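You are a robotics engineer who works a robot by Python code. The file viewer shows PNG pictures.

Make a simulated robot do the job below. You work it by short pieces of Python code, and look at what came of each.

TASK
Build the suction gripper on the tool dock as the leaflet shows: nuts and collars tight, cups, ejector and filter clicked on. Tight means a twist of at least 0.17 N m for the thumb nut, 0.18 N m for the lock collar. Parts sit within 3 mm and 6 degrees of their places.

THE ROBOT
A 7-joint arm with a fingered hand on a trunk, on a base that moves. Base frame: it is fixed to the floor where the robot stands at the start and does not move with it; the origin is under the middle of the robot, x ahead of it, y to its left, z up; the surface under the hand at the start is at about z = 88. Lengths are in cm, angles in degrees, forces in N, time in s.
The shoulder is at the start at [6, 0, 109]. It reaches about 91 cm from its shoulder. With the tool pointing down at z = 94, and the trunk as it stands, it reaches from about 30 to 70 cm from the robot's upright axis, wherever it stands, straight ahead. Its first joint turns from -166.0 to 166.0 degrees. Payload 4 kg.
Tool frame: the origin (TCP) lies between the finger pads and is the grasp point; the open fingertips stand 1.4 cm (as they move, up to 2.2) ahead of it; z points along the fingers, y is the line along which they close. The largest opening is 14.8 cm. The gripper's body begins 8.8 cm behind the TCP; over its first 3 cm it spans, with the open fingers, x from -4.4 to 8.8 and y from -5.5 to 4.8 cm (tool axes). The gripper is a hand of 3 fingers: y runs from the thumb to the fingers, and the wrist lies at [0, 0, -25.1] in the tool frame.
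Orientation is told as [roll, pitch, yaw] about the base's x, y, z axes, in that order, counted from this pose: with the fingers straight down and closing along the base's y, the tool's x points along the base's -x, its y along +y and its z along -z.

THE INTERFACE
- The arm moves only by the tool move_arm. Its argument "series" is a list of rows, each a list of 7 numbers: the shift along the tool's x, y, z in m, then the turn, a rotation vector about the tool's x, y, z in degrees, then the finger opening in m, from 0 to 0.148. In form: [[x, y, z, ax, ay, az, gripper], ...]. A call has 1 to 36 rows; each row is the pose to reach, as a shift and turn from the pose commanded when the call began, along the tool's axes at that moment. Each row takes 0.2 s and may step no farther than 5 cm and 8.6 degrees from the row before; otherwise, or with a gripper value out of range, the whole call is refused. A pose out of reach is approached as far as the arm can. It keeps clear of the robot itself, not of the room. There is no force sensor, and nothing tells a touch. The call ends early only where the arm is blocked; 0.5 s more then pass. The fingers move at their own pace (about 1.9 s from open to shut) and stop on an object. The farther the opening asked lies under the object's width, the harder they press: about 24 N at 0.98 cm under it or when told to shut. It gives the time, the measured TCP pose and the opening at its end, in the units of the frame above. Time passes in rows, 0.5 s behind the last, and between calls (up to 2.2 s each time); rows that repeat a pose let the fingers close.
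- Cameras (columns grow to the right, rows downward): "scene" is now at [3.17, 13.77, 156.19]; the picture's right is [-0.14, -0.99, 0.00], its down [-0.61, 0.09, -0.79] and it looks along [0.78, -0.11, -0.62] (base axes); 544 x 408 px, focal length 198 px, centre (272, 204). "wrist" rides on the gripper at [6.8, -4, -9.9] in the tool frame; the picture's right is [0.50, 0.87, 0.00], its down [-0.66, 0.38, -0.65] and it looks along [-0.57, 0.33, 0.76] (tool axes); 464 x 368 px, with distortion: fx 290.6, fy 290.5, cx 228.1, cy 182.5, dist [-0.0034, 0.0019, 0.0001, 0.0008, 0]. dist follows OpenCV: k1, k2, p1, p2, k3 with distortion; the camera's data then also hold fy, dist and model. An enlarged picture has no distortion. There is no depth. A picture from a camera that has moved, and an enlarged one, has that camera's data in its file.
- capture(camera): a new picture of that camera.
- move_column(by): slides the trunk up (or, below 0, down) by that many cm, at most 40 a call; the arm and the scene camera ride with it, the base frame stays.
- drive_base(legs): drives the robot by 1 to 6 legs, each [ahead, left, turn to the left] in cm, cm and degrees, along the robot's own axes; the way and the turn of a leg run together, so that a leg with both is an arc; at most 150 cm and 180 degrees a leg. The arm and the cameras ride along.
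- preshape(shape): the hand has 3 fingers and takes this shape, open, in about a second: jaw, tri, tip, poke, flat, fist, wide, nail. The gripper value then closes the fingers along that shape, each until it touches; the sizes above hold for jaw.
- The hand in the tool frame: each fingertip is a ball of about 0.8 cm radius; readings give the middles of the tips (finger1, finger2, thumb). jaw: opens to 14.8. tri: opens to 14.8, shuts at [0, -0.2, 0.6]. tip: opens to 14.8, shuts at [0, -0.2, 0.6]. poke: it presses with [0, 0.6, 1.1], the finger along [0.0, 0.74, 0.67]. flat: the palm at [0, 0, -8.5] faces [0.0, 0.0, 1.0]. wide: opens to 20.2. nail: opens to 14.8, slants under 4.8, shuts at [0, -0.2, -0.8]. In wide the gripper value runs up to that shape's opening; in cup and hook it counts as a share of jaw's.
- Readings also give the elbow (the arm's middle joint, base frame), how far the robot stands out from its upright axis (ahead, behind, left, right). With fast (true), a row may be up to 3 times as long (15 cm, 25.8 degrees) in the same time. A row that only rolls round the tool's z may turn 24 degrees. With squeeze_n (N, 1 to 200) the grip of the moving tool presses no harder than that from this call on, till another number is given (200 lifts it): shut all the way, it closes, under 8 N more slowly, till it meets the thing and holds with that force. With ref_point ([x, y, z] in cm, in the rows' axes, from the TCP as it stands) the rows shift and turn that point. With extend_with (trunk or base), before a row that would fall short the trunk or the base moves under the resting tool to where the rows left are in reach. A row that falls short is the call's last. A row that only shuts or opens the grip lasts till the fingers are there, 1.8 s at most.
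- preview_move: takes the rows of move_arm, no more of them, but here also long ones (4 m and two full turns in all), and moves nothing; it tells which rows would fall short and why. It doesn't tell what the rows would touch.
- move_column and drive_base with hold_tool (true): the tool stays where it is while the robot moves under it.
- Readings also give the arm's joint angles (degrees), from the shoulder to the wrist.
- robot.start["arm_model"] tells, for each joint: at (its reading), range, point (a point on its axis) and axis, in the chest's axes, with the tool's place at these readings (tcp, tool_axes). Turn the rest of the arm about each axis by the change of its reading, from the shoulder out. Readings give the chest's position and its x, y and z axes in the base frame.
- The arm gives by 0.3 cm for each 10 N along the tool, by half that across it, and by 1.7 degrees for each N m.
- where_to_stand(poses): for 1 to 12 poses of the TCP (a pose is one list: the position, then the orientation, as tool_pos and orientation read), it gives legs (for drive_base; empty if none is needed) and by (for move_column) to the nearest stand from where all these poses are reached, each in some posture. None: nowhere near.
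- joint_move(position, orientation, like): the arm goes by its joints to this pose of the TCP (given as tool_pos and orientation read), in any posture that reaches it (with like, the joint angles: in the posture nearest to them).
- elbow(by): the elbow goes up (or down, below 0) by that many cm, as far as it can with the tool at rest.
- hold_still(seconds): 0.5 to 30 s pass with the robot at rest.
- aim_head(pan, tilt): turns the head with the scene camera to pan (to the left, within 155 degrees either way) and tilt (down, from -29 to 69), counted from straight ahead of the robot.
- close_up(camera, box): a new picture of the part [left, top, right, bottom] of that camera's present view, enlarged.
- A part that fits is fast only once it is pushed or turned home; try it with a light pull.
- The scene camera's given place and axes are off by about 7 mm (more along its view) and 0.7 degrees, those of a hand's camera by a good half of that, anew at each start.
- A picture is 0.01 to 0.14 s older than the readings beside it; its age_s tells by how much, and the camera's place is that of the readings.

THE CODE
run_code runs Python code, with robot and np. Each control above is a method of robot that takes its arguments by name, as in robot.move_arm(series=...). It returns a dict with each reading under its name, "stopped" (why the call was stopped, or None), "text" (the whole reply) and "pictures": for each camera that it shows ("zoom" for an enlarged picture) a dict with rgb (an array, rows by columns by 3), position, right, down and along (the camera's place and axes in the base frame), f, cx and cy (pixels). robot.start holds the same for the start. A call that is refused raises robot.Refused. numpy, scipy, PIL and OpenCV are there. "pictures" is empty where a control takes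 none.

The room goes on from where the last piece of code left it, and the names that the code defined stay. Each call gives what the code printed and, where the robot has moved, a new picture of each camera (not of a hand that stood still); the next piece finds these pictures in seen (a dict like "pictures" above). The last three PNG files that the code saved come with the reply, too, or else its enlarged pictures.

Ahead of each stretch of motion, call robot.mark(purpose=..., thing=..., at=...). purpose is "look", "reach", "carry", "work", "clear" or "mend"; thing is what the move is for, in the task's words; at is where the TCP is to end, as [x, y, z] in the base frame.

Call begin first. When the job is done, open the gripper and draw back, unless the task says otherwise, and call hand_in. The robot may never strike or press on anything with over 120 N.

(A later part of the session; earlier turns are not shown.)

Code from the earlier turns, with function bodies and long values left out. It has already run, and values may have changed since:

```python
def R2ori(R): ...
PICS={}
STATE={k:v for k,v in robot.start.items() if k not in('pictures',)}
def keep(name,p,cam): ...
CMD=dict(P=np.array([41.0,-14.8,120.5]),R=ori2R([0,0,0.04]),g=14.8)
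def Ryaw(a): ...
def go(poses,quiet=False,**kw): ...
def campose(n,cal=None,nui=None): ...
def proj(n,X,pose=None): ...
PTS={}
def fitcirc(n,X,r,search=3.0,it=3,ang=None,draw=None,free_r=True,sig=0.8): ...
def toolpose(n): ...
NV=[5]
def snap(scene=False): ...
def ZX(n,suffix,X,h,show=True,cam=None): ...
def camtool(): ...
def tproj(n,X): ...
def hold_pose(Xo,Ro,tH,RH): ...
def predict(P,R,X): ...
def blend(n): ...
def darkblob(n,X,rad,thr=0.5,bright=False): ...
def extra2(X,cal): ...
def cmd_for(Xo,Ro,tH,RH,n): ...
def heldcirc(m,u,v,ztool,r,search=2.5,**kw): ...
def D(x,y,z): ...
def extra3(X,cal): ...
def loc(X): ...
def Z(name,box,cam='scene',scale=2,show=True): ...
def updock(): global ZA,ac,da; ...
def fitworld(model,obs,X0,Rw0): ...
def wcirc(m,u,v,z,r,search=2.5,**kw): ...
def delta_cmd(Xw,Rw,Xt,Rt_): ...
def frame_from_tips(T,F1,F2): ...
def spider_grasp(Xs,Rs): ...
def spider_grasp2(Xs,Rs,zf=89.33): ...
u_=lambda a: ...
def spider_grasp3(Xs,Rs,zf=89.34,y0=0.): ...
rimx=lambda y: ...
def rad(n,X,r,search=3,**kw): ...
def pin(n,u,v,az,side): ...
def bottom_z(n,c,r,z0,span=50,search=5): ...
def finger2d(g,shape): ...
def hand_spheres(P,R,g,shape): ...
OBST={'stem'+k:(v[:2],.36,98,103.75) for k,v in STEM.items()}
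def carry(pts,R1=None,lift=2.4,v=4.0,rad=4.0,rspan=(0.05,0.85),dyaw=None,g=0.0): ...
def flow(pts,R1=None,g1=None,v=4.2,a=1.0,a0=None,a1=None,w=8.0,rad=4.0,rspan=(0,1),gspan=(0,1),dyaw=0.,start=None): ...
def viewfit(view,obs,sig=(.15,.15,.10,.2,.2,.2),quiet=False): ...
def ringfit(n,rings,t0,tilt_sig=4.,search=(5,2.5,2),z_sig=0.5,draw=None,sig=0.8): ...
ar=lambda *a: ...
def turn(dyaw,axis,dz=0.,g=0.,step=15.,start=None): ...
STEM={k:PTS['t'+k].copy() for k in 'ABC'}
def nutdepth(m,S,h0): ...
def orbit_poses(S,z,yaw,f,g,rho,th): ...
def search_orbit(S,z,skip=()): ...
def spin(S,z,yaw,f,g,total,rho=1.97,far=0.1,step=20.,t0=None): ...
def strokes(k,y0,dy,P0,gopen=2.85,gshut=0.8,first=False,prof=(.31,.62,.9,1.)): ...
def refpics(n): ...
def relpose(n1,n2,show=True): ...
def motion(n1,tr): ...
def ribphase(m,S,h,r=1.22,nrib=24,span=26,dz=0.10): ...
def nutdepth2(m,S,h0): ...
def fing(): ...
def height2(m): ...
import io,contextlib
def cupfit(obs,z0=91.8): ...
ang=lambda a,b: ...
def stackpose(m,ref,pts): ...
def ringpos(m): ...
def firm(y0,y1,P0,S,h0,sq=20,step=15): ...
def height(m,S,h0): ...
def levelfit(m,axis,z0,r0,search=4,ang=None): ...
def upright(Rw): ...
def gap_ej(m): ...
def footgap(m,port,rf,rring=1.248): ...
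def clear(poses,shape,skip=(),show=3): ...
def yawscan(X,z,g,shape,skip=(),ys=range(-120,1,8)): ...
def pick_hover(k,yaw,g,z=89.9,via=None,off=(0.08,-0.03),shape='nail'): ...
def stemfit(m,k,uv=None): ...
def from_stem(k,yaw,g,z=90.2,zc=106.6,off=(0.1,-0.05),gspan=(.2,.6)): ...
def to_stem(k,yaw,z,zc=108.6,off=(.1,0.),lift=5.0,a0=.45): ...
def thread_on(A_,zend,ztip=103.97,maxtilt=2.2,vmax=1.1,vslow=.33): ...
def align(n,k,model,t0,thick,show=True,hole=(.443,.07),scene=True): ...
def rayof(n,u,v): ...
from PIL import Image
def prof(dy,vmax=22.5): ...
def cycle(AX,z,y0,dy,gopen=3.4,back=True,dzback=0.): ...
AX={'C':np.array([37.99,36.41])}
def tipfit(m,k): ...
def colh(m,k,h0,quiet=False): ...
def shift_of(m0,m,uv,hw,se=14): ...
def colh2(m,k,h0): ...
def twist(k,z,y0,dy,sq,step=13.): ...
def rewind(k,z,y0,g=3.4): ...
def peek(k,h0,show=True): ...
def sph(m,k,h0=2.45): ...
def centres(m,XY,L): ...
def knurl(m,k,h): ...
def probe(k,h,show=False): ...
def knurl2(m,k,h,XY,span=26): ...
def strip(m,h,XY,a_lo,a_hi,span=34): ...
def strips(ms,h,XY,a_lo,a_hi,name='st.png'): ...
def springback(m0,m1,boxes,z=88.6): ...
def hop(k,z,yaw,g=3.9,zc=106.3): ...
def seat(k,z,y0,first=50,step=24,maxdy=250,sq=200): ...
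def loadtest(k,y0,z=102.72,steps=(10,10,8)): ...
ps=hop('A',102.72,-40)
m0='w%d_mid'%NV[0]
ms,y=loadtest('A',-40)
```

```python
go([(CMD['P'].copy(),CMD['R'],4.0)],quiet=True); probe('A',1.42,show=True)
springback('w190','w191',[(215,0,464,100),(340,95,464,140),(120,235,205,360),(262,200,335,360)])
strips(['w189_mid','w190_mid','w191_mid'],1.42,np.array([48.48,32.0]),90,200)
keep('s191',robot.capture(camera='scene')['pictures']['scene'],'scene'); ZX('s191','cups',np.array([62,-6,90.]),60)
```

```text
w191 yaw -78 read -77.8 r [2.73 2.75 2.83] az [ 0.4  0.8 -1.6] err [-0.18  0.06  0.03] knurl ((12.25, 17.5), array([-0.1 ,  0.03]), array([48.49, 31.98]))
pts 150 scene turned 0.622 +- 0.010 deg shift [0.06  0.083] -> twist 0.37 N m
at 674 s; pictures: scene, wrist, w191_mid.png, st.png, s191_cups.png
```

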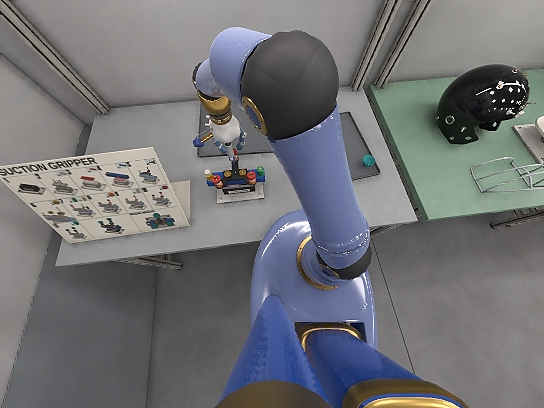

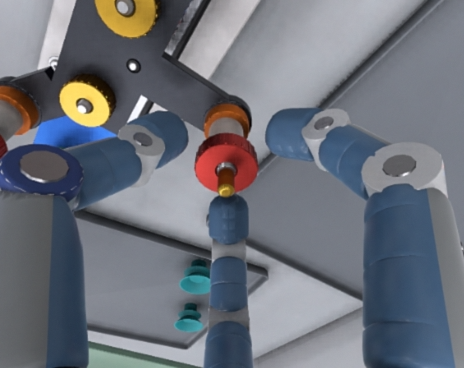

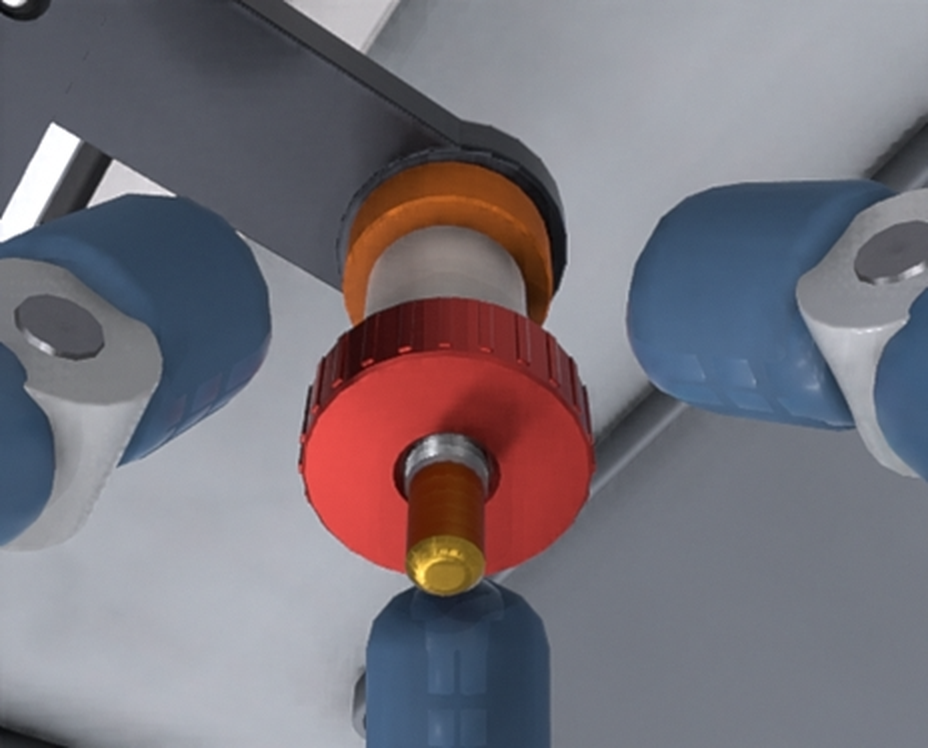

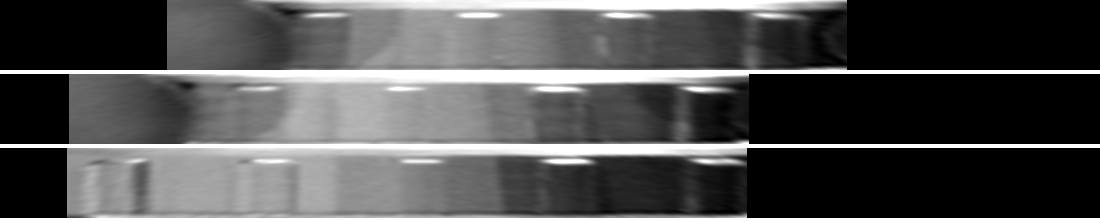

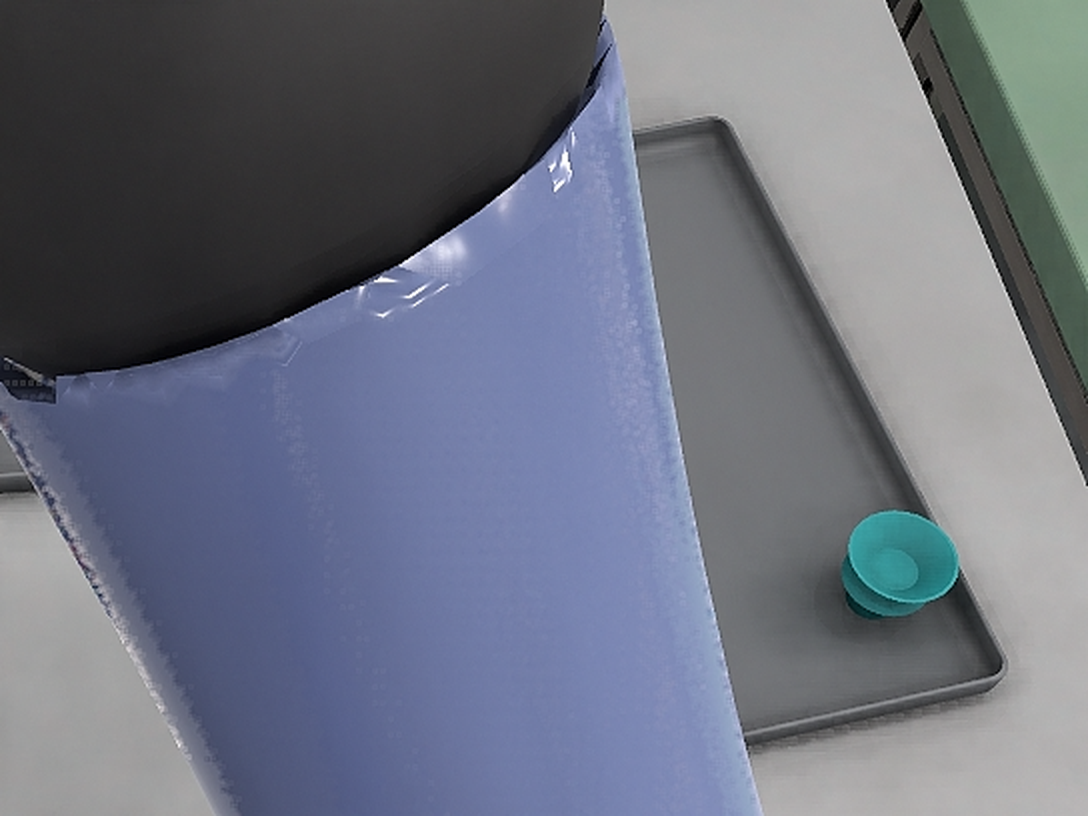

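```python
ZX('w191','cup',PTS['cup1']-[0,0,1.6],40)
def sil(m,XY,prof_,name,crop,sc=8):
    from PIL import ImageDraw
    p=PICS[m]; I=Image.fromarray(np.asarray(p['rgb'],np.uint8)).crop(crop); I=I.resize((I.width*sc,I.height*sc),Image.LANCZOS); d=ImageDraw.Draw(I); th=np.radians(np.arange(0,360,6.))
    for r,z in prof_:
        for u,v in (proj(m,np.stack([XY[0]+r*np.cos(th),XY[1]+r*np.sin(th),0*th+z],1))-np.array(crop[:2]))*sc: d.ellipse([u-1,v-1,u+1,v+1],fill=(255,0,0))
    I.save(name)
sil('w141',PTS['cup2'][:2],[(2.4,91.77),(1.9,90.3),(1.0,88.47)],'c2.png',(235,270,340,368))
```

```text
at 674 s; pictures: w191_cup.png, c2.png
```

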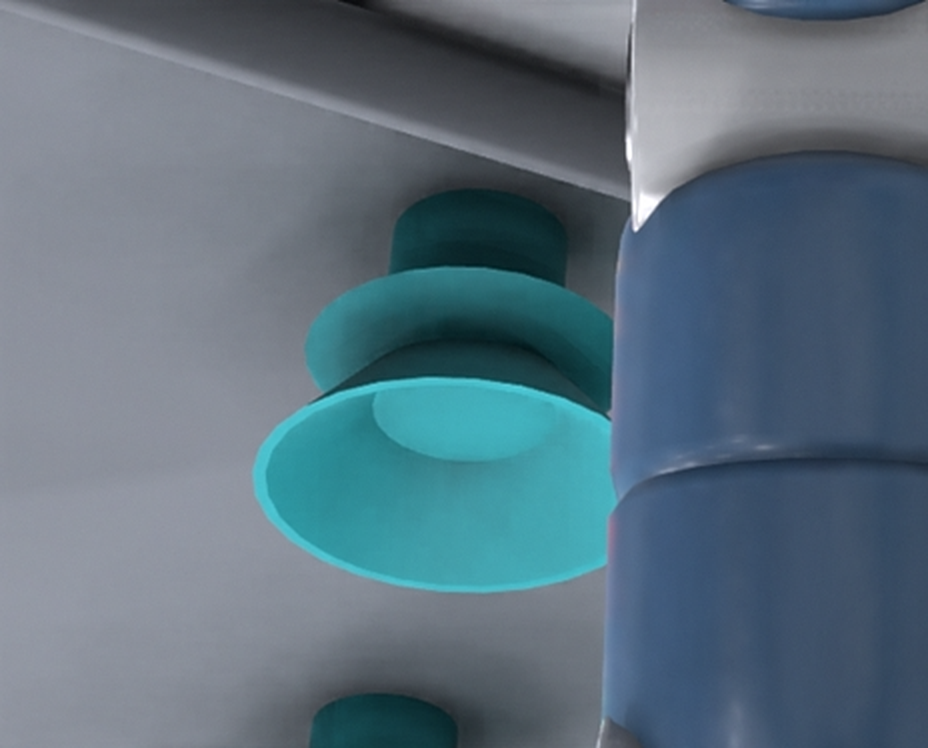

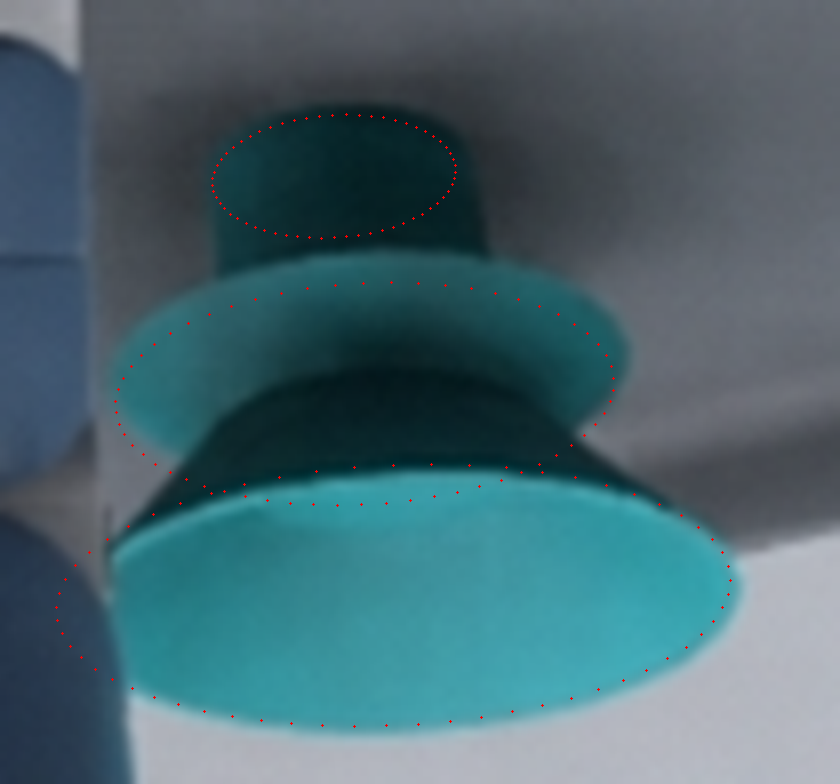

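```python
def cupfit(m,XY,guess,vis):
    C=campose(m)[0]; a0=np.degrees(np.arctan2(C[1]-XY[1],C[0]-XY[0])); e=np.array([np.cos(np.radians(a0)),np.sin(np.radians(a0))]); out={}
    for nm,(r,z) in guess.items():
        c,rr,rms,sh=fitcirc(m,np.r_[XY,z],r,9,ang=a0+np.asarray(vis[nm],float)); out[nm]=(c,rr,sh,np.linalg.norm((C-c)[:2])/(C[2]-z))
    c0=out['neck'][0]
    for nm,(c,rr,sh,k) in out.items(): print(m,nm,'r %.2f'%rr,'h %.2f'%(c[2]-((c-c0)[:2]@e)/k-88.47),'across %.2f'%((c-c0)[:2]@[-e[1],e[0]]),'used %.2f'%sh,c.round(2))
cupfit('w191_cup',PTS['cup1'][:2],dict(neck=(1.05,88.47),fold=(2.0,90.1),waist=(1.3,90.7),rim=(2.4,91.77),floor=(1.05,90.9)),
  dict(neck=np.arange(-88,89,3.),fold=np.arange(-110,50,3.),waist=np.arange(-45,46,3.),rim=np.r_[np.arange(-230,40,3.)],floor=np.arange(95,266,3.)))
cupfit('w141',PTS['cup2'][:2],dict(neck=(1.05,88.47),fold=(2.0,90.1),waist=(1.3,90.7),rim=(2.4,91.77)),
  dict(neck=np.arange(-88,89,3.),fold=np.arange(-105,106,3.),waist=np.arange(-45,46,3.),rim=np.r_[np.arange(-45,230,3.)]))
for g in (3.4,4.0,4.4,4.8,5.8): print(g,finger2d(g,'jaw'))
for c in ('cup1','cup2','cup3'): print(c,end=' '); yawscan(PTS[c],90.85,5.9,'jaw',skip=(c,),ys=range(-120,41,8))
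```

```text
w191_cup neck r 1.08 h 0.00 across 0.00 used 1.00 [64.14  8.02 88.47]
w191_cup fold r 1.90 h 1.63 across 0.00 used 0.67 [64.14  8.01 90.1 ]
w191_cup waist r 2.39 h 2.94 across 0.01 used 0.39 [64.82  7.01 90.7 ]
w191_cup rim r 2.39 h 3.39 across 0.00 used 0.70 [64.23  7.88 91.77]
w191_cup floor r 1.08 h 2.40 across 0.01 used 0.91 [64.1   8.05 90.9 ]
w141 neck r 1.07 h 0.00 across 0.00 used 1.00 [70.99 -3.16 88.47]
w141 fold r 1.98 h 1.68 across 0.00 used 1.00 [71.1  -3.18 90.1 ]
w141 waist r 4.26 h 3.05 across -1.97 used 0.35 [73.46 -1.54 90.7 ]
w141 rim r 2.41 h 3.38 across -0.03 used 0.72 [71.23 -3.17 91.77]
3.4 (array([2.5, 0.6]), array([ 3.192, -1.8  ]), array([ 5.28 , -4.419]))
4.0 (array([2.8, 0.6]), array([ 3.457, -1.8  ]), array([ 5.454, -4.489]))
4.4 (array([3. , 0.6]), array([ 3.633, -1.8  ]), array([ 5.565, -4.537]))
4.8 (array([3.2, 0.6]), array([ 3.81, -1.8 ]), array([ 5.67 , -4.586]))
5.8 (array([3.7, 0.6]), array([ 4.252, -1.8  ]), array([ 5.914, -4.708]))
cup1 -120:-0.09 -112:0.23 -104:0.41 -96:0.05 -88:-0.21 -80:-0.30 -72:-0.30 -64:-0.29 -56:-0.26 -48:-0.23 -40:-0.24 -32:-0.27 -24:-0.30 -16:-0.30 -8:-0.27 0:-0.09 8:0.23 16:0.41 24:0.05 32:-0.21 40:-0.30
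cup2 -120:1.02 -112:1.19 -104:1.42 -96:1.72 -88:2.07 -80:2.48 -72:2.50 -64:2.10 -56:1.74 -48:1.44 -40:1.20 -32:1.02 -24:0.92 -16:0.88 -8:0.91 0:1.02 8:1.19 16:1.42 24:1.72 32:2.07 40:2.48
cup3 -120:-0.30 -112:-0.30 -104:-0.30 -96:-0.30 -88:-0.30 -80:-0.30 -72:-0.21 -64:0.01 -56:0.32 -48:0.71 -40:0.48 -32:0.13 -24:-0.13 -16:-0.27 -8:-0.30 0:-0.30 8:-0.30 16:-0.30 24:-0.30 32:-0.30 40:-0.30
at 674 s; pictures: none, as the robot has not moved
```

```python
OBST['coA']=(STEM['A'][:2].copy(),1.42,101.6,102.56)
def to_cup(c,yaw,zc,g=5.9,z=90.87,off=(.11,-.04),gspan=(.2,.6)):
    X=PTS[c]; Pg=np.array([X[0]+off[0],X[1]+off[1],z]); P0=CMD['P'].copy(); d=Pg[:2]-P0[:2]; L=np.linalg.norm(d); far=max(8.,(P0[1]-17)/abs(d[1])*L)
    return flow([np.r_[P0[:2],zc+.6],np.r_[P0[:2]+d/L*min(far,L-6),zc],Pg+[0,0,8.5],Pg],R1=Ryaw(yaw),g1=g,rad=[1.6,5,3.5],rspan=(.15,.8),gspan=gspan,a1=.6)
CU=[(2.40,0.0,np.r_[np.arange(-36,37,3.),np.arange(84,156,3.),np.arange(204,276,3.)]),(1.08,0.98,np.arange(80,281,5.)),(1.97,1.73,np.arange(-36,37,3.))]
X=PTS['cup2']; robot.mark(purpose='reach',thing='suction cup',at=[X[0],X[1],90.9])
ps=to_cup('cup2',-72,106.6,off=(.13,0.)); print(len(ps),clear(ps,'jaw',show=5))
go(ps)
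n=snap(True); blend(n); Z(n+'_mid',[120,70,340,244.5],'wrist',show=False); ZX('s'+n[1:],'low',D(-1,0,96),36)
t,Rr=ringfit(n+'_mid',CU,np.array([0,0,-.95]),search=(14,6,2.5,2),z_sig=.2,draw='d.png')
```

```text
20 [('cup2', (0.38, 19)), ('coA', (0.43, 0)), ('spA', (1.28, 0)), ('stemA', (1.47, 0)), ('rimF', (2.38, 19))]
t 678.5 pos [71.16, -3.13, 90.97] err [-0.05  0.11  0.1 ] ori [0.0, 0.0, -71.8] cmd [  0.   0. -72.] open 5.89 
  tips [[3.3, 1.91, 0.61], [-3.18, 1.93, 0.59], [0.0, -3.84, 0.64]] q [-3.7, 56.6, -18.0, 69.4, 18.0, 56.7, -34.8] chest [7.01, 3.11, 115.25]
w192 tool [71.159 -3.216 90.943] -cmd [-0.052  0.02   0.073] rot [ 0.145 -0.155  0.232]
w192_mid held [ 0.105 -0.118 -0.935  0.236  0.166] sd [0.006 0.005 0.009 0.142 0.11 ] inl [0.97, 0.76, 1.0]
at 678 s; pictures: scene, wrist, s192_low.png, d.png
```

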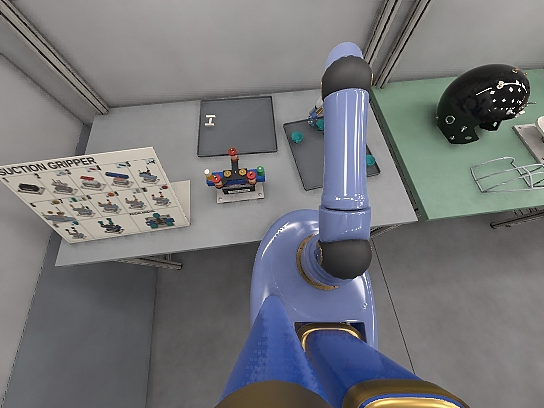

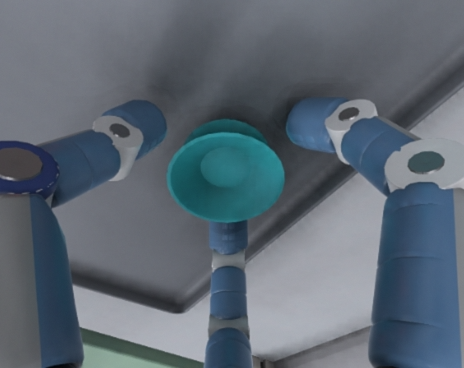

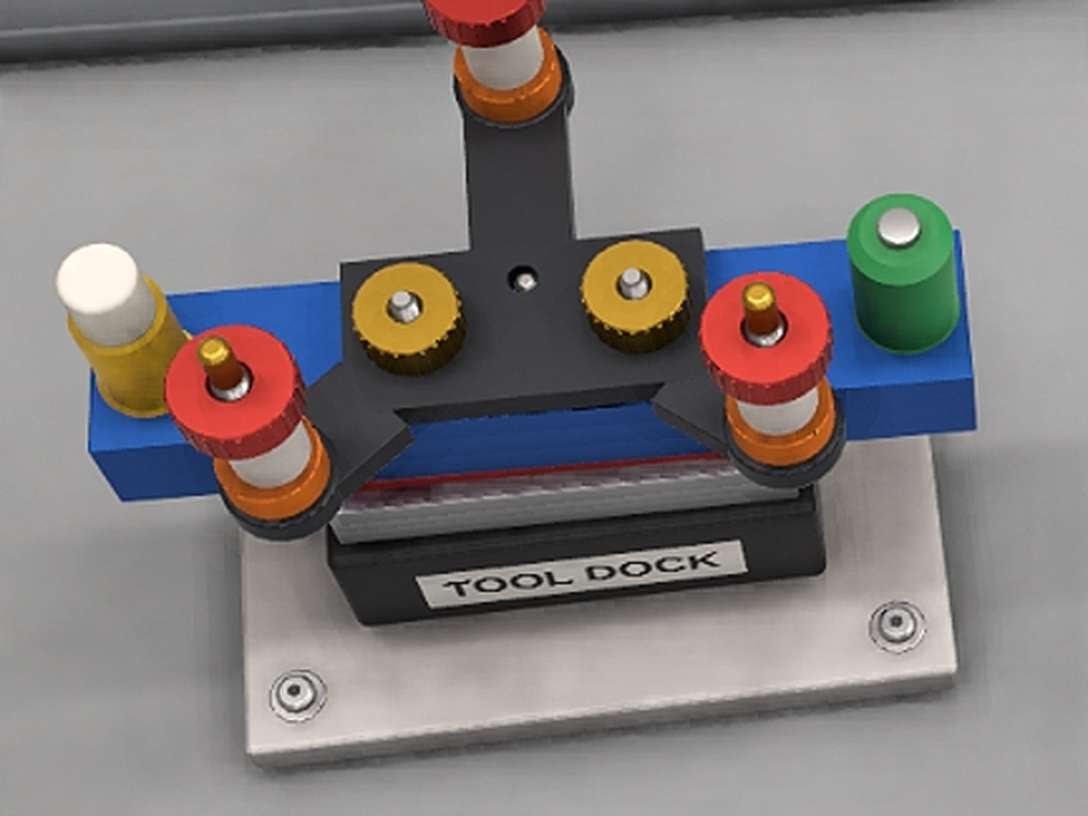

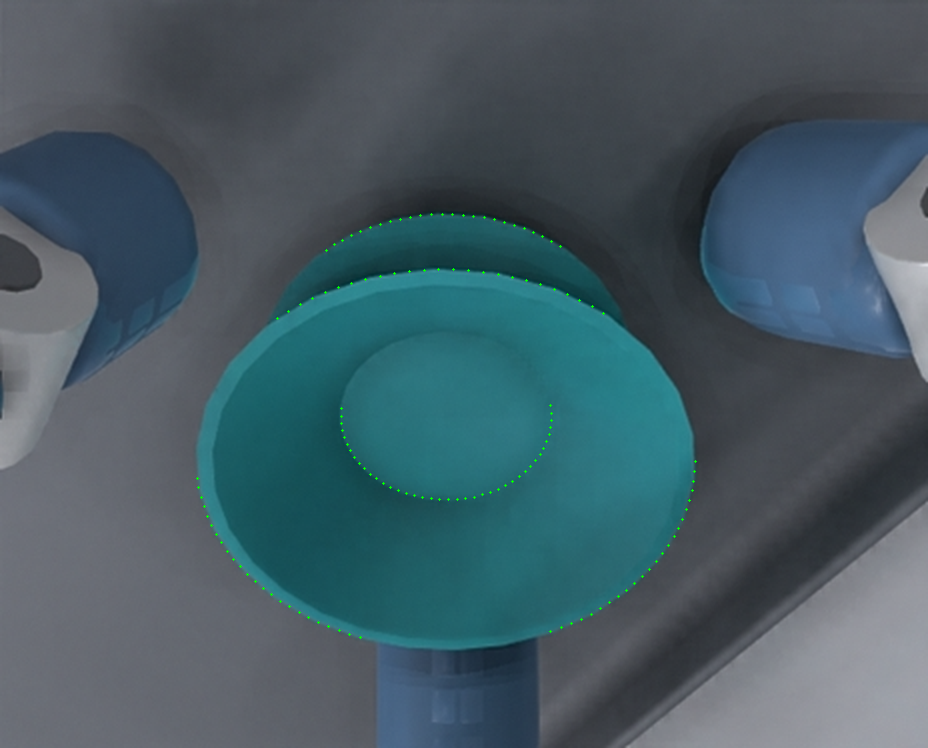

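```python
P=CMD['P']+CMD['R']@np.array([.08,-.07,0.03])
go([(P,CMD['R'],5.2),(P,CMD['R'],0.)],squeeze_n=7)
n=snap(); blend(n); Z(n+'_mid',[120,70,340,244.5],'wrist',show=False)
t,Rr=ringfit(n+'_mid',CU,np.array([0,0,-1.0]),search=(14,6,2.5,2),z_sig=.3,draw='d.png')
```

```text
t 680.1 pos [71.11, -3.11, 90.84] err [-0.01  0.07  0.  ] ori [0.0, 0.0, -71.8] cmd [  0.   0. -72.] open 3.69 
  tips [[2.15, 1.29, 0.53], [-2.18, 1.16, 0.55], [0.01, -2.64, 0.48]] q [-3.8, 56.4, -17.9, 69.8, 18.0, 56.4, -34.7] chest [7.0, 3.11, 115.25]
w193 tool [71.037 -3.113 90.87 ] -cmd [-0.081  0.069  0.03 ] rot [ 0.017 -0.116  0.183]
w193_mid held [ 0.016 -0.038 -0.946 -0.039  0.253] sd [0.005 0.004 0.008 0.135 0.115] inl [0.97, 0.73, 1.0]
at 680 s; pictures: scene, wrist, d.png
```

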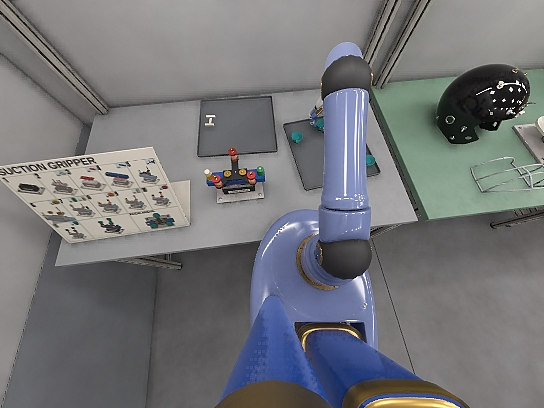

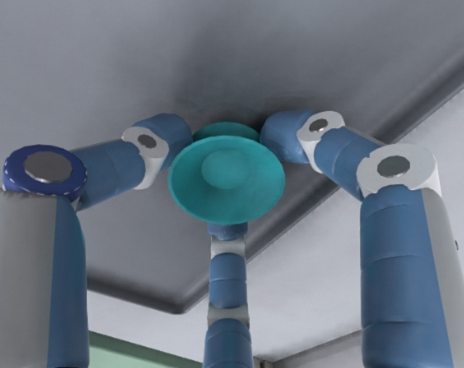

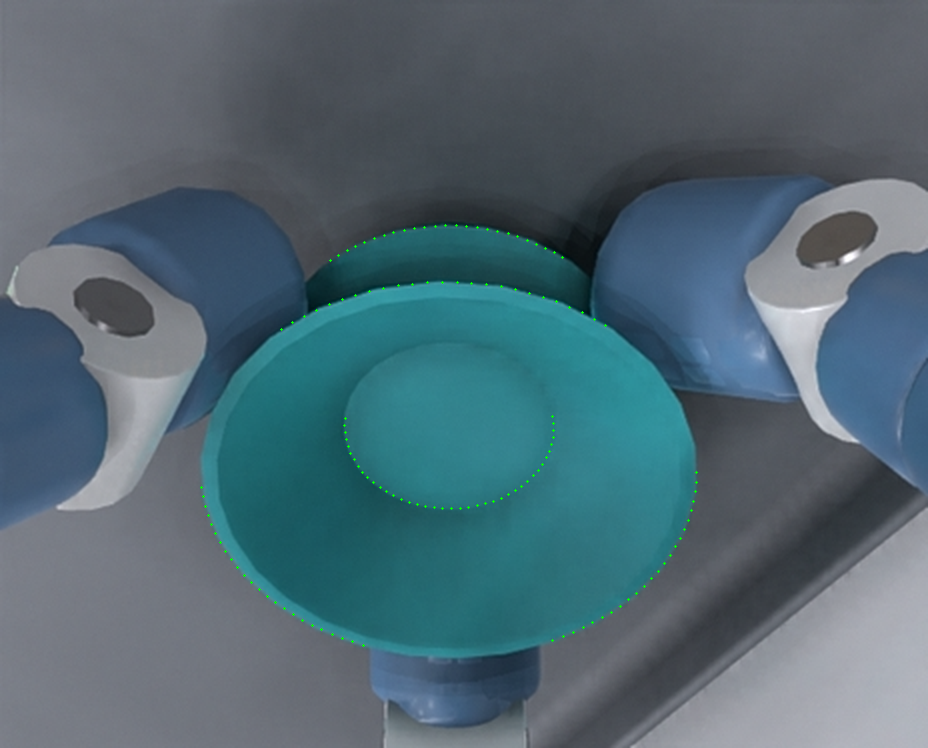

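```python
OBST.pop('cup2')
robot.mark(purpose='carry',thing='suction cup',at=[38.0,36.4,105.2])
ps=to_stem('C',-24,109.75,off=(.1,-.0),lift=8,zc=110.6); print(len(ps),clear(ps[3:],'jaw'))
print([np.round(p[0],1).tolist() for p in ps[:10]])
go(ps,squeeze_n=12)
n=snap(True); blend(n); Z(n+'_mid',[120,50,340,224.5],'wrist',show=False); ZX('s'+n[1:],'dock',STEM['C']+[0,0,2],22)
t,Rr=ringfit(n+'_mid',CU,t,search=(14,6,2.5,2),z_sig=.3,draw='d.png')
```

```text
22 [('stemC', (4.34, 18)), ('rimF', (5.56, 0)), ('coC', (5.74, 18))]
[[71.1, -3.2, 91.1], [71.1, -3.2, 91.7], [71.1, -3.2, 92.8], [71.1, -3.2, 94.4], [71.1, -3.2, 96.9], [70.5, -2.4, 99.0], [68.9, -0.5, 100.5], [66.7, 2.1, 102.1], [64.3, 5.0, 103.9], [61.9, 7.9, 105.7]]
t 684.9 pos [37.88, 36.58, 109.76] err [-0.12  0.11  0.01] ori [-0.2, -0.1, -24.3] cmd [  0.   0. -24.] open 3.27 
  tips [[2.04, 1.15, 0.52], [-1.77, 1.26, 0.46], [-0.02, -2.21, 0.53]] q [-53.3, 13.9, 0.4, 104.8, -0.3, 61.3, -12.1] chest [7.13, 3.06, 115.42]
w194 tool [ 37.921  36.648 109.757] -cmd [-0.079  0.178  0.007] rot [-0.069 -0.134 -0.193]
w194_mid held [ 0.066  0.124 -0.612  2.307  0.12 ] sd [0.006 0.005 0.01  0.138 0.115] inl [1.0, 0.76, 0.64]
at 685 s; pictures: scene, wrist, s194_dock.png, d.png
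```

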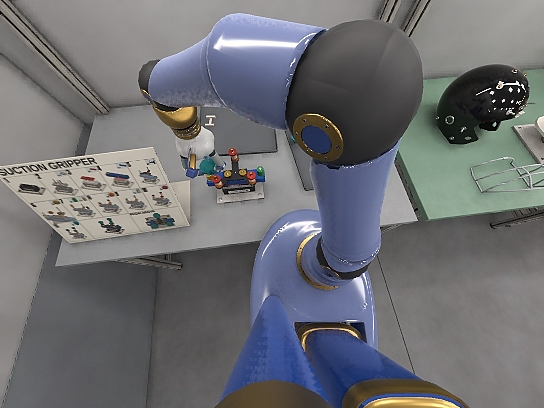

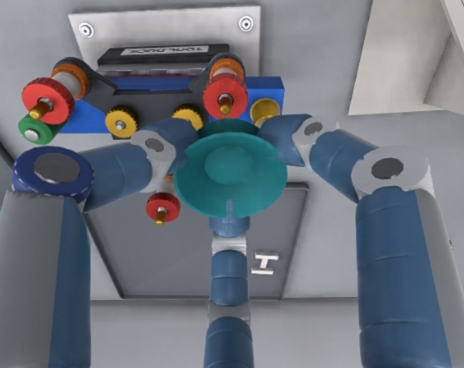

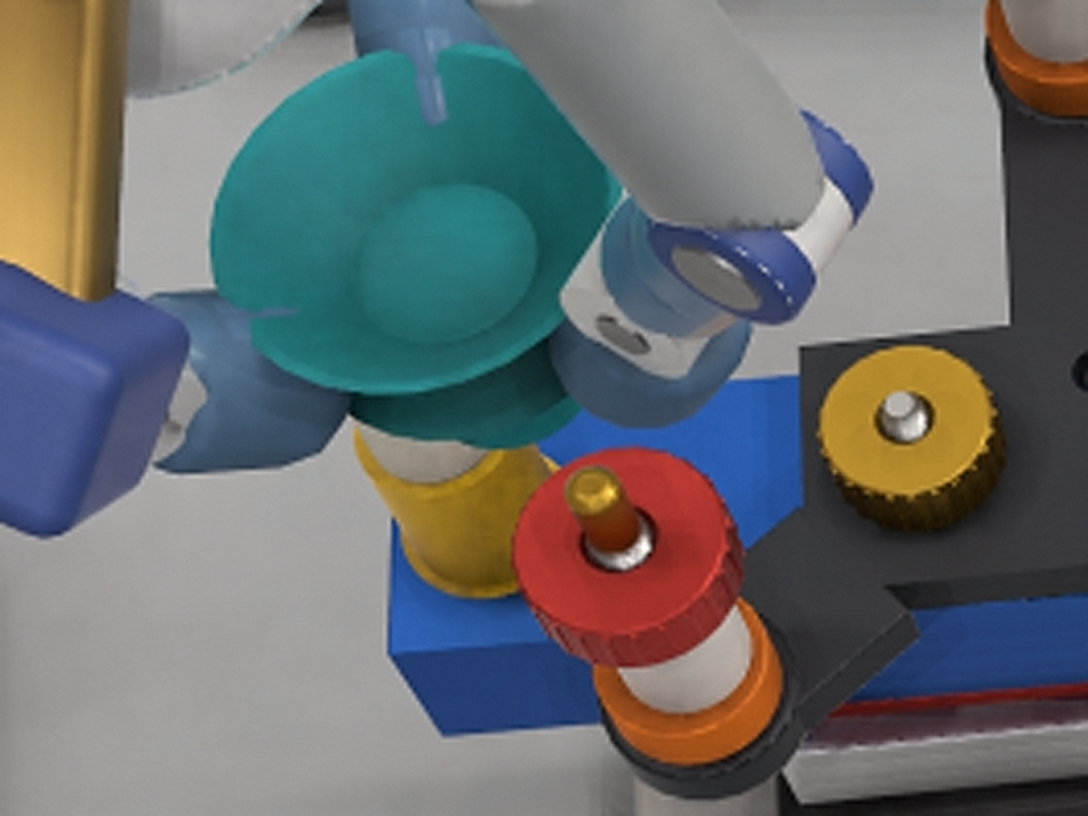

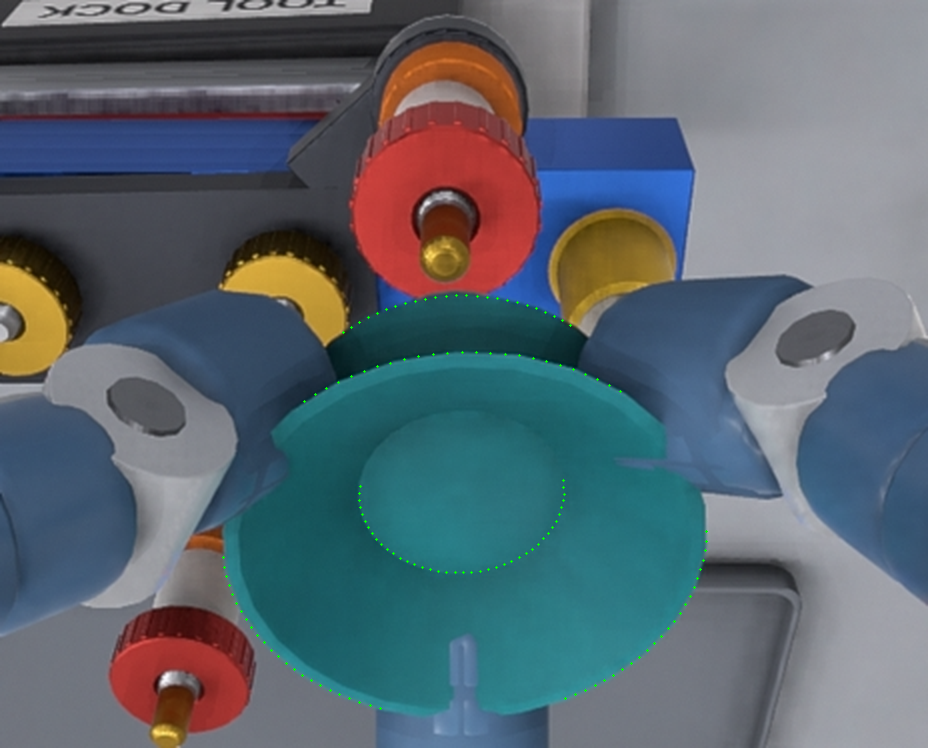

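```python
def cupalign(n,k,t0,scene=True):
    m=n+'_mid'; t,Rr=ringfit(m,CU,t0,search=(14,6,2.5,2),z_sig=.4,draw='d.png'); S=STEM[k]
    def axis(m,se):
        C=campose(m)[0]; a0=np.degrees(np.arctan2(C[1]-S[1],C[0]-S[0]))
        c,rr,rms,sh=fitcirc(m,np.r_[S[:2],102.505],1.395,se,ang=a0+np.r_[np.arange(-50,51,3.),np.arange(95,150,3.),np.arange(210,266,3.)])
        tp,_,_,sh2=fitcirc(m,np.r_[c[:2],103.85],.345,3.5,ang=a0+np.arange(95,266,5.),free_r=False)
        print(m,'collar',c[:2].round(3),'r %.2f'%rr,round(sh,2),'tip',tp[:2].round(3),round(sh2,2)); return (c[:2]+tp[:2])/2 if sh2>.6 and np.linalg.norm(c[:2]-tp[:2])<.1 else c[:2],sh
    tgt,_=axis(m,10); P,R=toolpose(n); foot=P+R@(t+Rr@[0,0,3.38]); top=P+R@t; Rw=R@Rr
    if scene:
        s='s'+n[1:]+'_dock'; ts,sh0=axis(s,8); ws,rr,rms,sh=fitcirc(s,top+np.r_[ts-tgt,0],2.4,6); print('scene: stem-rim',(ts-ws[:2]).round(3),'r %.2f used %.2f'%(rr,sh),'wrist',(tgt-top[:2]).round(3))
        e=(ts-ws[:2])-(tgt-top[:2])
        if sh>.5 and sh0>.6 and np.linalg.norm(e)<.12: tgt=tgt+.35*e
    print('foot',foot.round(3),'axis',(Rw@[0,0,1]).round(3),'d',(tgt-foot[:2]).round(3),'tool-cmd',(P-CMD['P']).round(2))
    return dict(t=t,Rr=Rr,foot=foot,Rw=Rw,tgt=tgt)
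A_=cupalign(n,'C',t)
ps=thread_on(A_,103.3,maxtilt=.8); print(len(ps),[np.round(p[0],2).tolist() for p in ps],R2ori(ps[-1][1]),clear(ps,'jaw'))
```

```text
w194_mid held [ 0.067  0.125 -0.612  2.312  0.117] sd [0.006 0.006 0.01  0.139 0.116] inl [1.0, 0.76, 0.64]
w194_mid collar [37.817 36.417] r 1.52 0.56 tip [37.919 36.458] 0.57
s194_dock collar [37.961 36.438] r 1.38 0.9 tip [37.959 36.47 ] 0.94
scene: stem-rim [-0.071 -0.317] r 2.38 used 0.28 wrist [-0.123 -0.267]
foot [ 37.881  36.557 106.989] axis [-0.018 -0.038 -0.999] d [-0.064 -0.14 ] tool-cmd [-0.05  0.07  0.  ]
8 [[37.96, 36.39, 109.4], [37.93, 36.31, 108.7], [37.89, 36.23, 107.77], [37.89, 36.23, 107.05], [37.89, 36.23, 106.72], [37.89, 36.23, 106.39], [37.89, 36.23, 106.12], [37.89, 36.23, 106.06]] [  2.381  -0.041 -24.001] [('stemC', (0.68, 7)), ('coC', (2.01, 7)), ('spC', (3.11, 7))]
at 685 s; pictures: d.png
```

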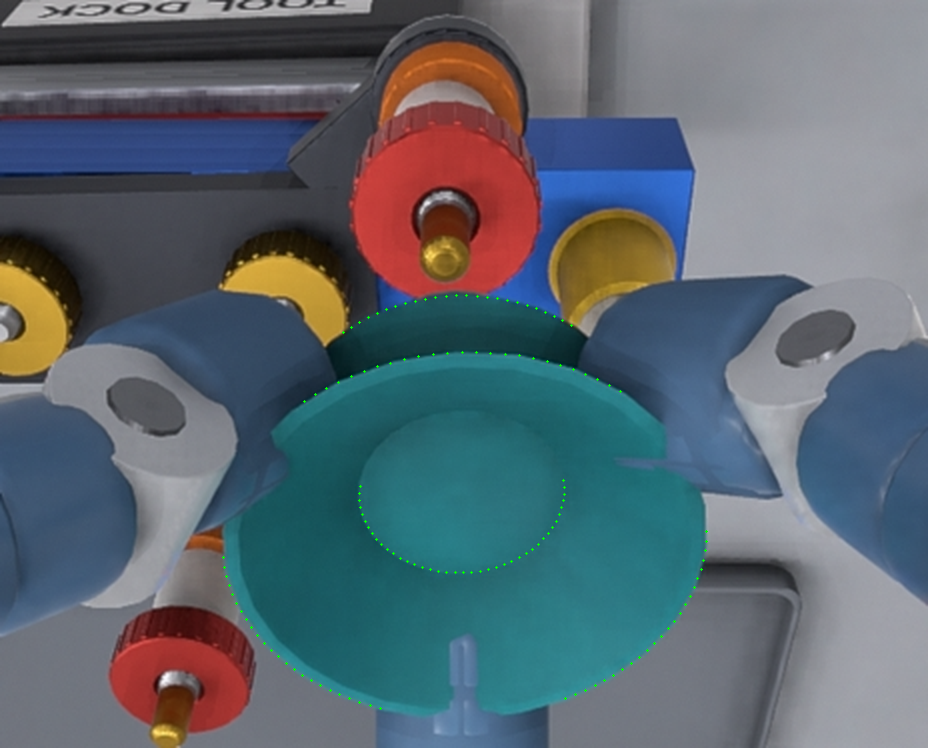

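```python
def stemaxis(m,k):
    S=STEM[k]; t,sh,X,a0,C=tipfit(m,k)
    tp,_,_,sh2=fitcirc(m,np.r_[X[:2],103.85],.345,3.5,ang=a0+np.arange(95,266,5.),free_r=False)
    c,rr,rms,sh=fitcirc(m,np.r_[tp[:2],102.505],1.39,3.5,ang=a0+np.r_[np.arange(-50,51,3.),np.arange(95,150,3.),np.arange(210,266,3.)],free_r=False)
    b,rr,rms,sh3=fitcirc(m,np.r_[c[:2],101.67],1.40,3.5,ang=a0+np.arange(-60,61,3.),free_r=False)
    print(m,'tip',tp[:2].round(3),round(sh2,2),'collar',c[:2].round(3),round(sh,2),'bottom',b[:2].round(3),round(sh3,2)); return np.median([tp[:2],c[:2],b[:2]],axis=0),min(sh,sh2)
def cupalign(n,k,t0,scene=True):
    m=n+'_mid'; t,Rr=ringfit(m,CU,t0,search=(14,6,2.5,2),z_sig=.4,draw='d.png')
    tgt,_=stemaxis(m,k); P,R=toolpose(n); foot=P+R@(t+Rr@[0,0,3.38]); top=P+R@t; Rw=R@Rr
    if scene:
        try:
            s='s'+n[1:]+'_dock'; ts,sh0=stemaxis(s,k); fl=P+R@(t+Rr@[0,0,.98])
            ws,rr,rms,sh=fitcirc(s,fl+np.r_[ts-tgt,0],1.08,4); print('scene: stem-floor',(ts-ws[:2]).round(3),'r %.2f used %.2f'%(rr,sh),'wrist',(tgt-fl[:2]).round(3))
            e=(ts-ws[:2])-(tgt-fl[:2])
            if sh>.5 and sh0>.6 and np.linalg.norm(e)<.12: tgt=tgt+.35*e
        except Exception as ex: print('scene failed',ex)
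    print('foot',foot.round(3),'axis',(Rw@[0,0,1]).round(3),'d',(tgt-foot[:2]).round(3),'tool-cmd',(P-CMD['P']).round(2))
    return dict(t=t,Rr=Rr,foot=foot,Rw=Rw,tgt=tgt)
A_=cupalign(n,'C',t)
```

```text
w194_mid held [ 0.067  0.125 -0.612  2.312  0.117] sd [0.006 0.006 0.01  0.139 0.116] inl [1.0, 0.76, 0.64]
w194_mid tip [38.009 36.405] 0.86 collar [38.052 36.416] 0.83 bottom [37.99  36.407] 0.76
s194_dock tip [37.959 36.47 ] 0.94 collar [37.961 36.438] 0.9 bottom [37.924 36.447] 0.98
scene: stem-floor [ 0.127 -0.241] r 1.08 used 0.71 wrist [ 0.086 -0.24 ]
foot [ 37.881  36.557 106.989] axis [-0.018 -0.038 -0.999] d [ 0.142 -0.15 ] tool-cmd [-0.05  0.07  0.  ]
at 685 s; pictures: d.png
```

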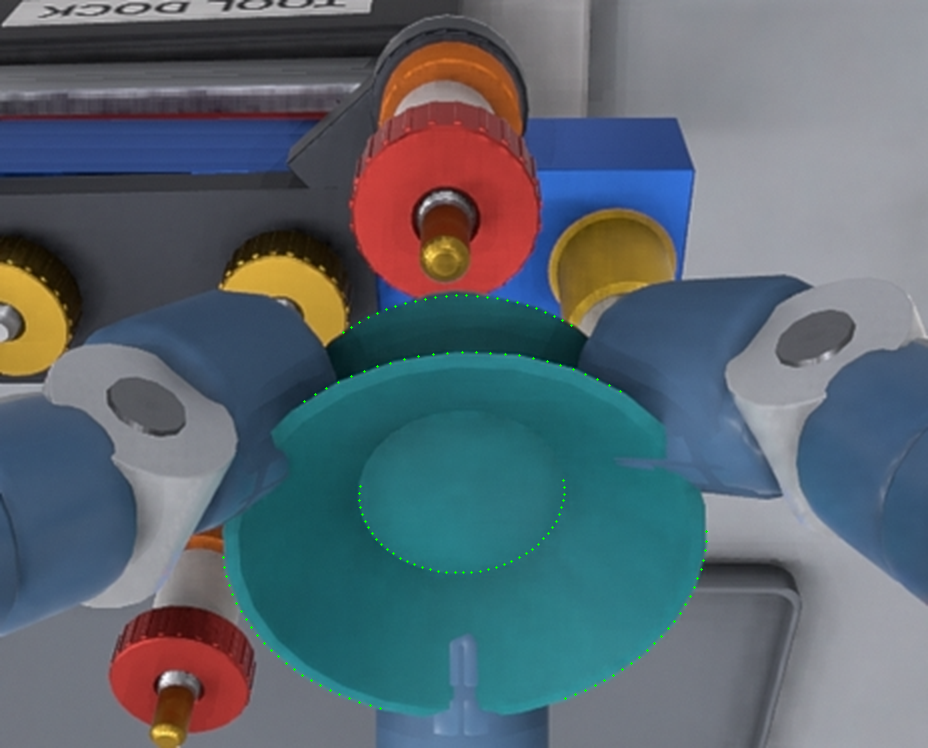

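```python
def cupstate(k,t0,show=True,h=20):
    with contextlib.redirect_stdout(io.StringIO()): n=snap(True); blend(n)
    Z(n+'_mid',[120,50,340,224.5],'wrist',show=False); ZX('s'+n[1:],'dock',STEM[k],h,show=show)
    t,Rr=ringfit(n+'_mid',CU,t0,search=(14,6,2.5,2),z_sig=.4,draw='d.png' if show else None); P,R=toolpose(n); Pr=np.array(STATE['tool_pos']); Pc=PICS[n]['position']
    print('   foot',(P+R@(t+Rr@[0,0,3.38])).round(2),'axis',(R@Rr@[0,0,1]).round(3),'err',(Pr-CMD['P']).round(2),'open',STATE['opening'],'foot by reading %.2f'%(Pr[2]-t[2]-3.38),'by cmd %.2f'%(CMD['P'][2]-t[2]-3.38))
    return t,Rr
go(thread_on(A_,103.3,maxtilt=.8))
t,Rr=cupstate('C',A_['t'])
```

```text
t 687.0 pos [37.99, 36.35, 106.14] err [-0.1   0.13  0.08] ori [2.4, -0.1, -24.2] cmd [  2.38  -0.04 -24.  ] open 2.94 
  tips [[1.74, 0.98, 0.5], [-1.67, 0.97, 0.46], [0.01, -1.94, 0.44]] q [-52.4, 14.8, 0.6, 110.8, 0.4, 52.1, -13.1] chest [7.13, 3.07, 115.42]
w195_mid held [ 0.012  0.118 -0.679  3.385  0.695] sd [0.007 0.005 0.01  0.14  0.118] inl [1.0, 0.66, 0.56]
   foot [ 38.01  36.36 103.41] axis [-0.017 -0.011 -1.   ] err [-0.1   0.13  0.08] open 2.94 foot by reading 103.44 by cmd 103.36
at 687 s; pictures: scene, wrist, s195_dock.png, d.png
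```

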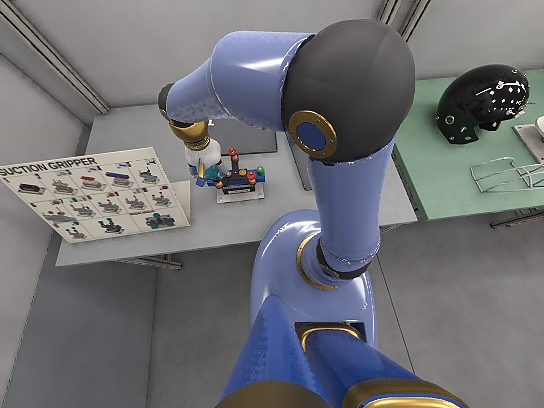

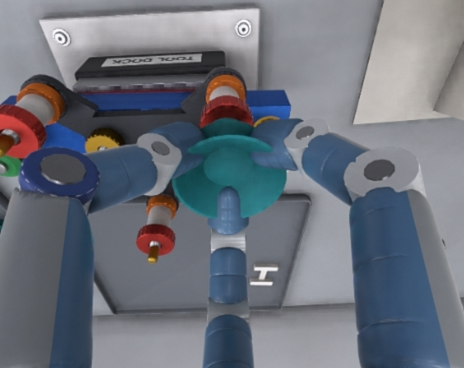

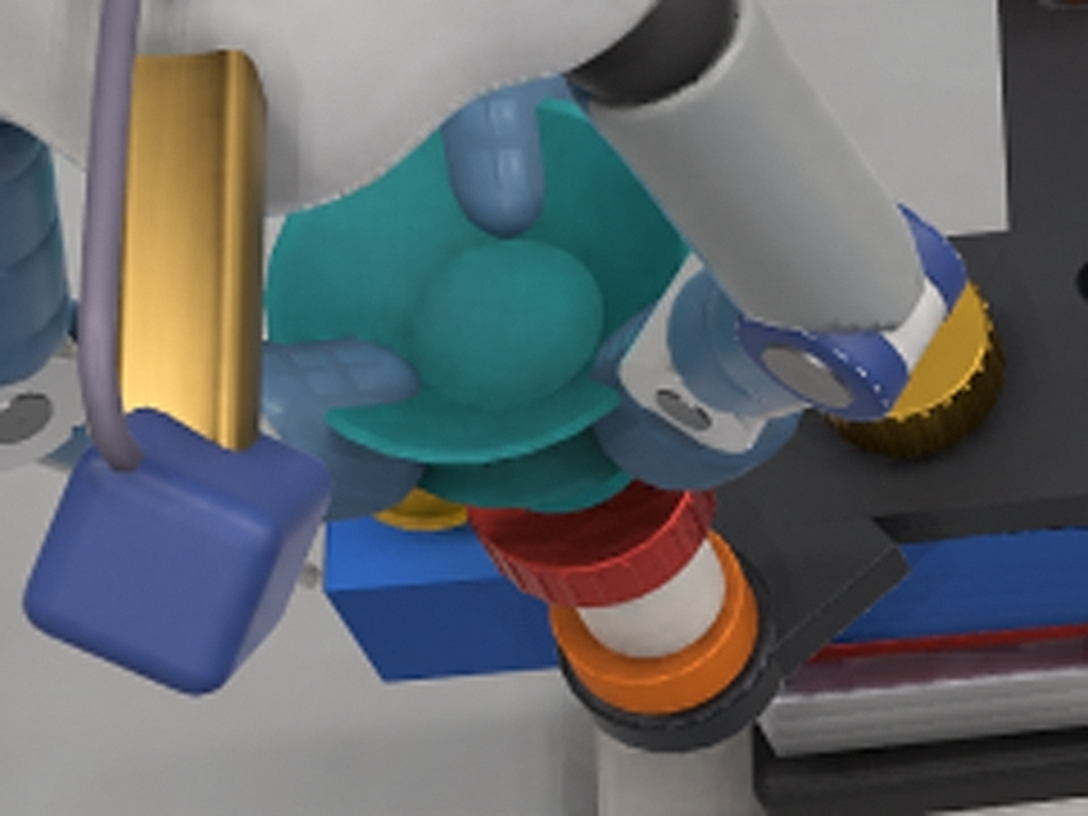

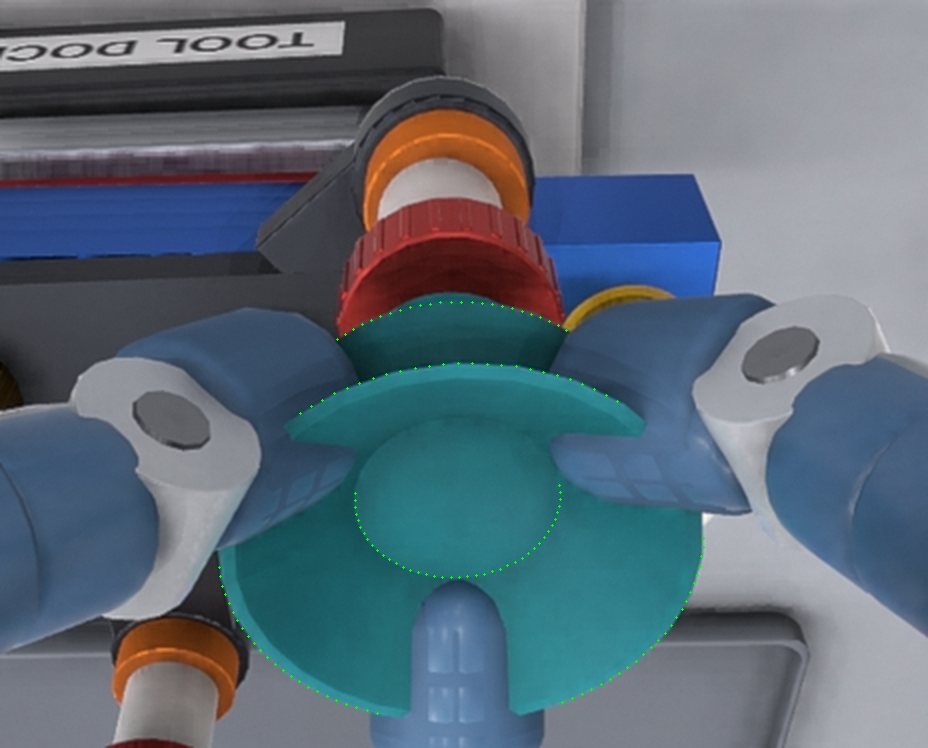

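```python
robot.mark(purpose='work',thing='suction cup',at=[38.1,36.2,105.3])
P=CMD['P'].copy()
go([(P-[0,0,d],CMD['R'],0.) for d in (.25,.5,.7,.85,.92)])
t,Rr=cupstate('C',t)
```

```text
t 688.4 pos [37.98, 36.22, 105.6] err [-0.11  0.    0.46] ori [2.5, -0.1, -24.2] cmd [  2.38  -0.04 -24.  ] open 2.87 
  tips [[1.61, 0.98, 0.41], [-1.43, 0.92, 0.43], [0.02, -1.85, 0.35]] q [-52.2, 15.2, 0.7, 111.4, 0.4, 50.9, -13.2] chest [7.08, 3.06, 115.42]
w196_mid held [ 0.075  0.139 -0.77   2.814  0.397] sd [0.007 0.005 0.01  0.134 0.108] inl [0.95, 0.78, 0.56]
   foot [ 37.97  36.35 102.75] axis [-0.007 -0.003 -1.   ] err [-0.11  0.    0.46] open 2.87 foot by reading 102.99 by cmd 102.53
at 688 s; pictures: scene, wrist, s196_dock.png, d.png
```

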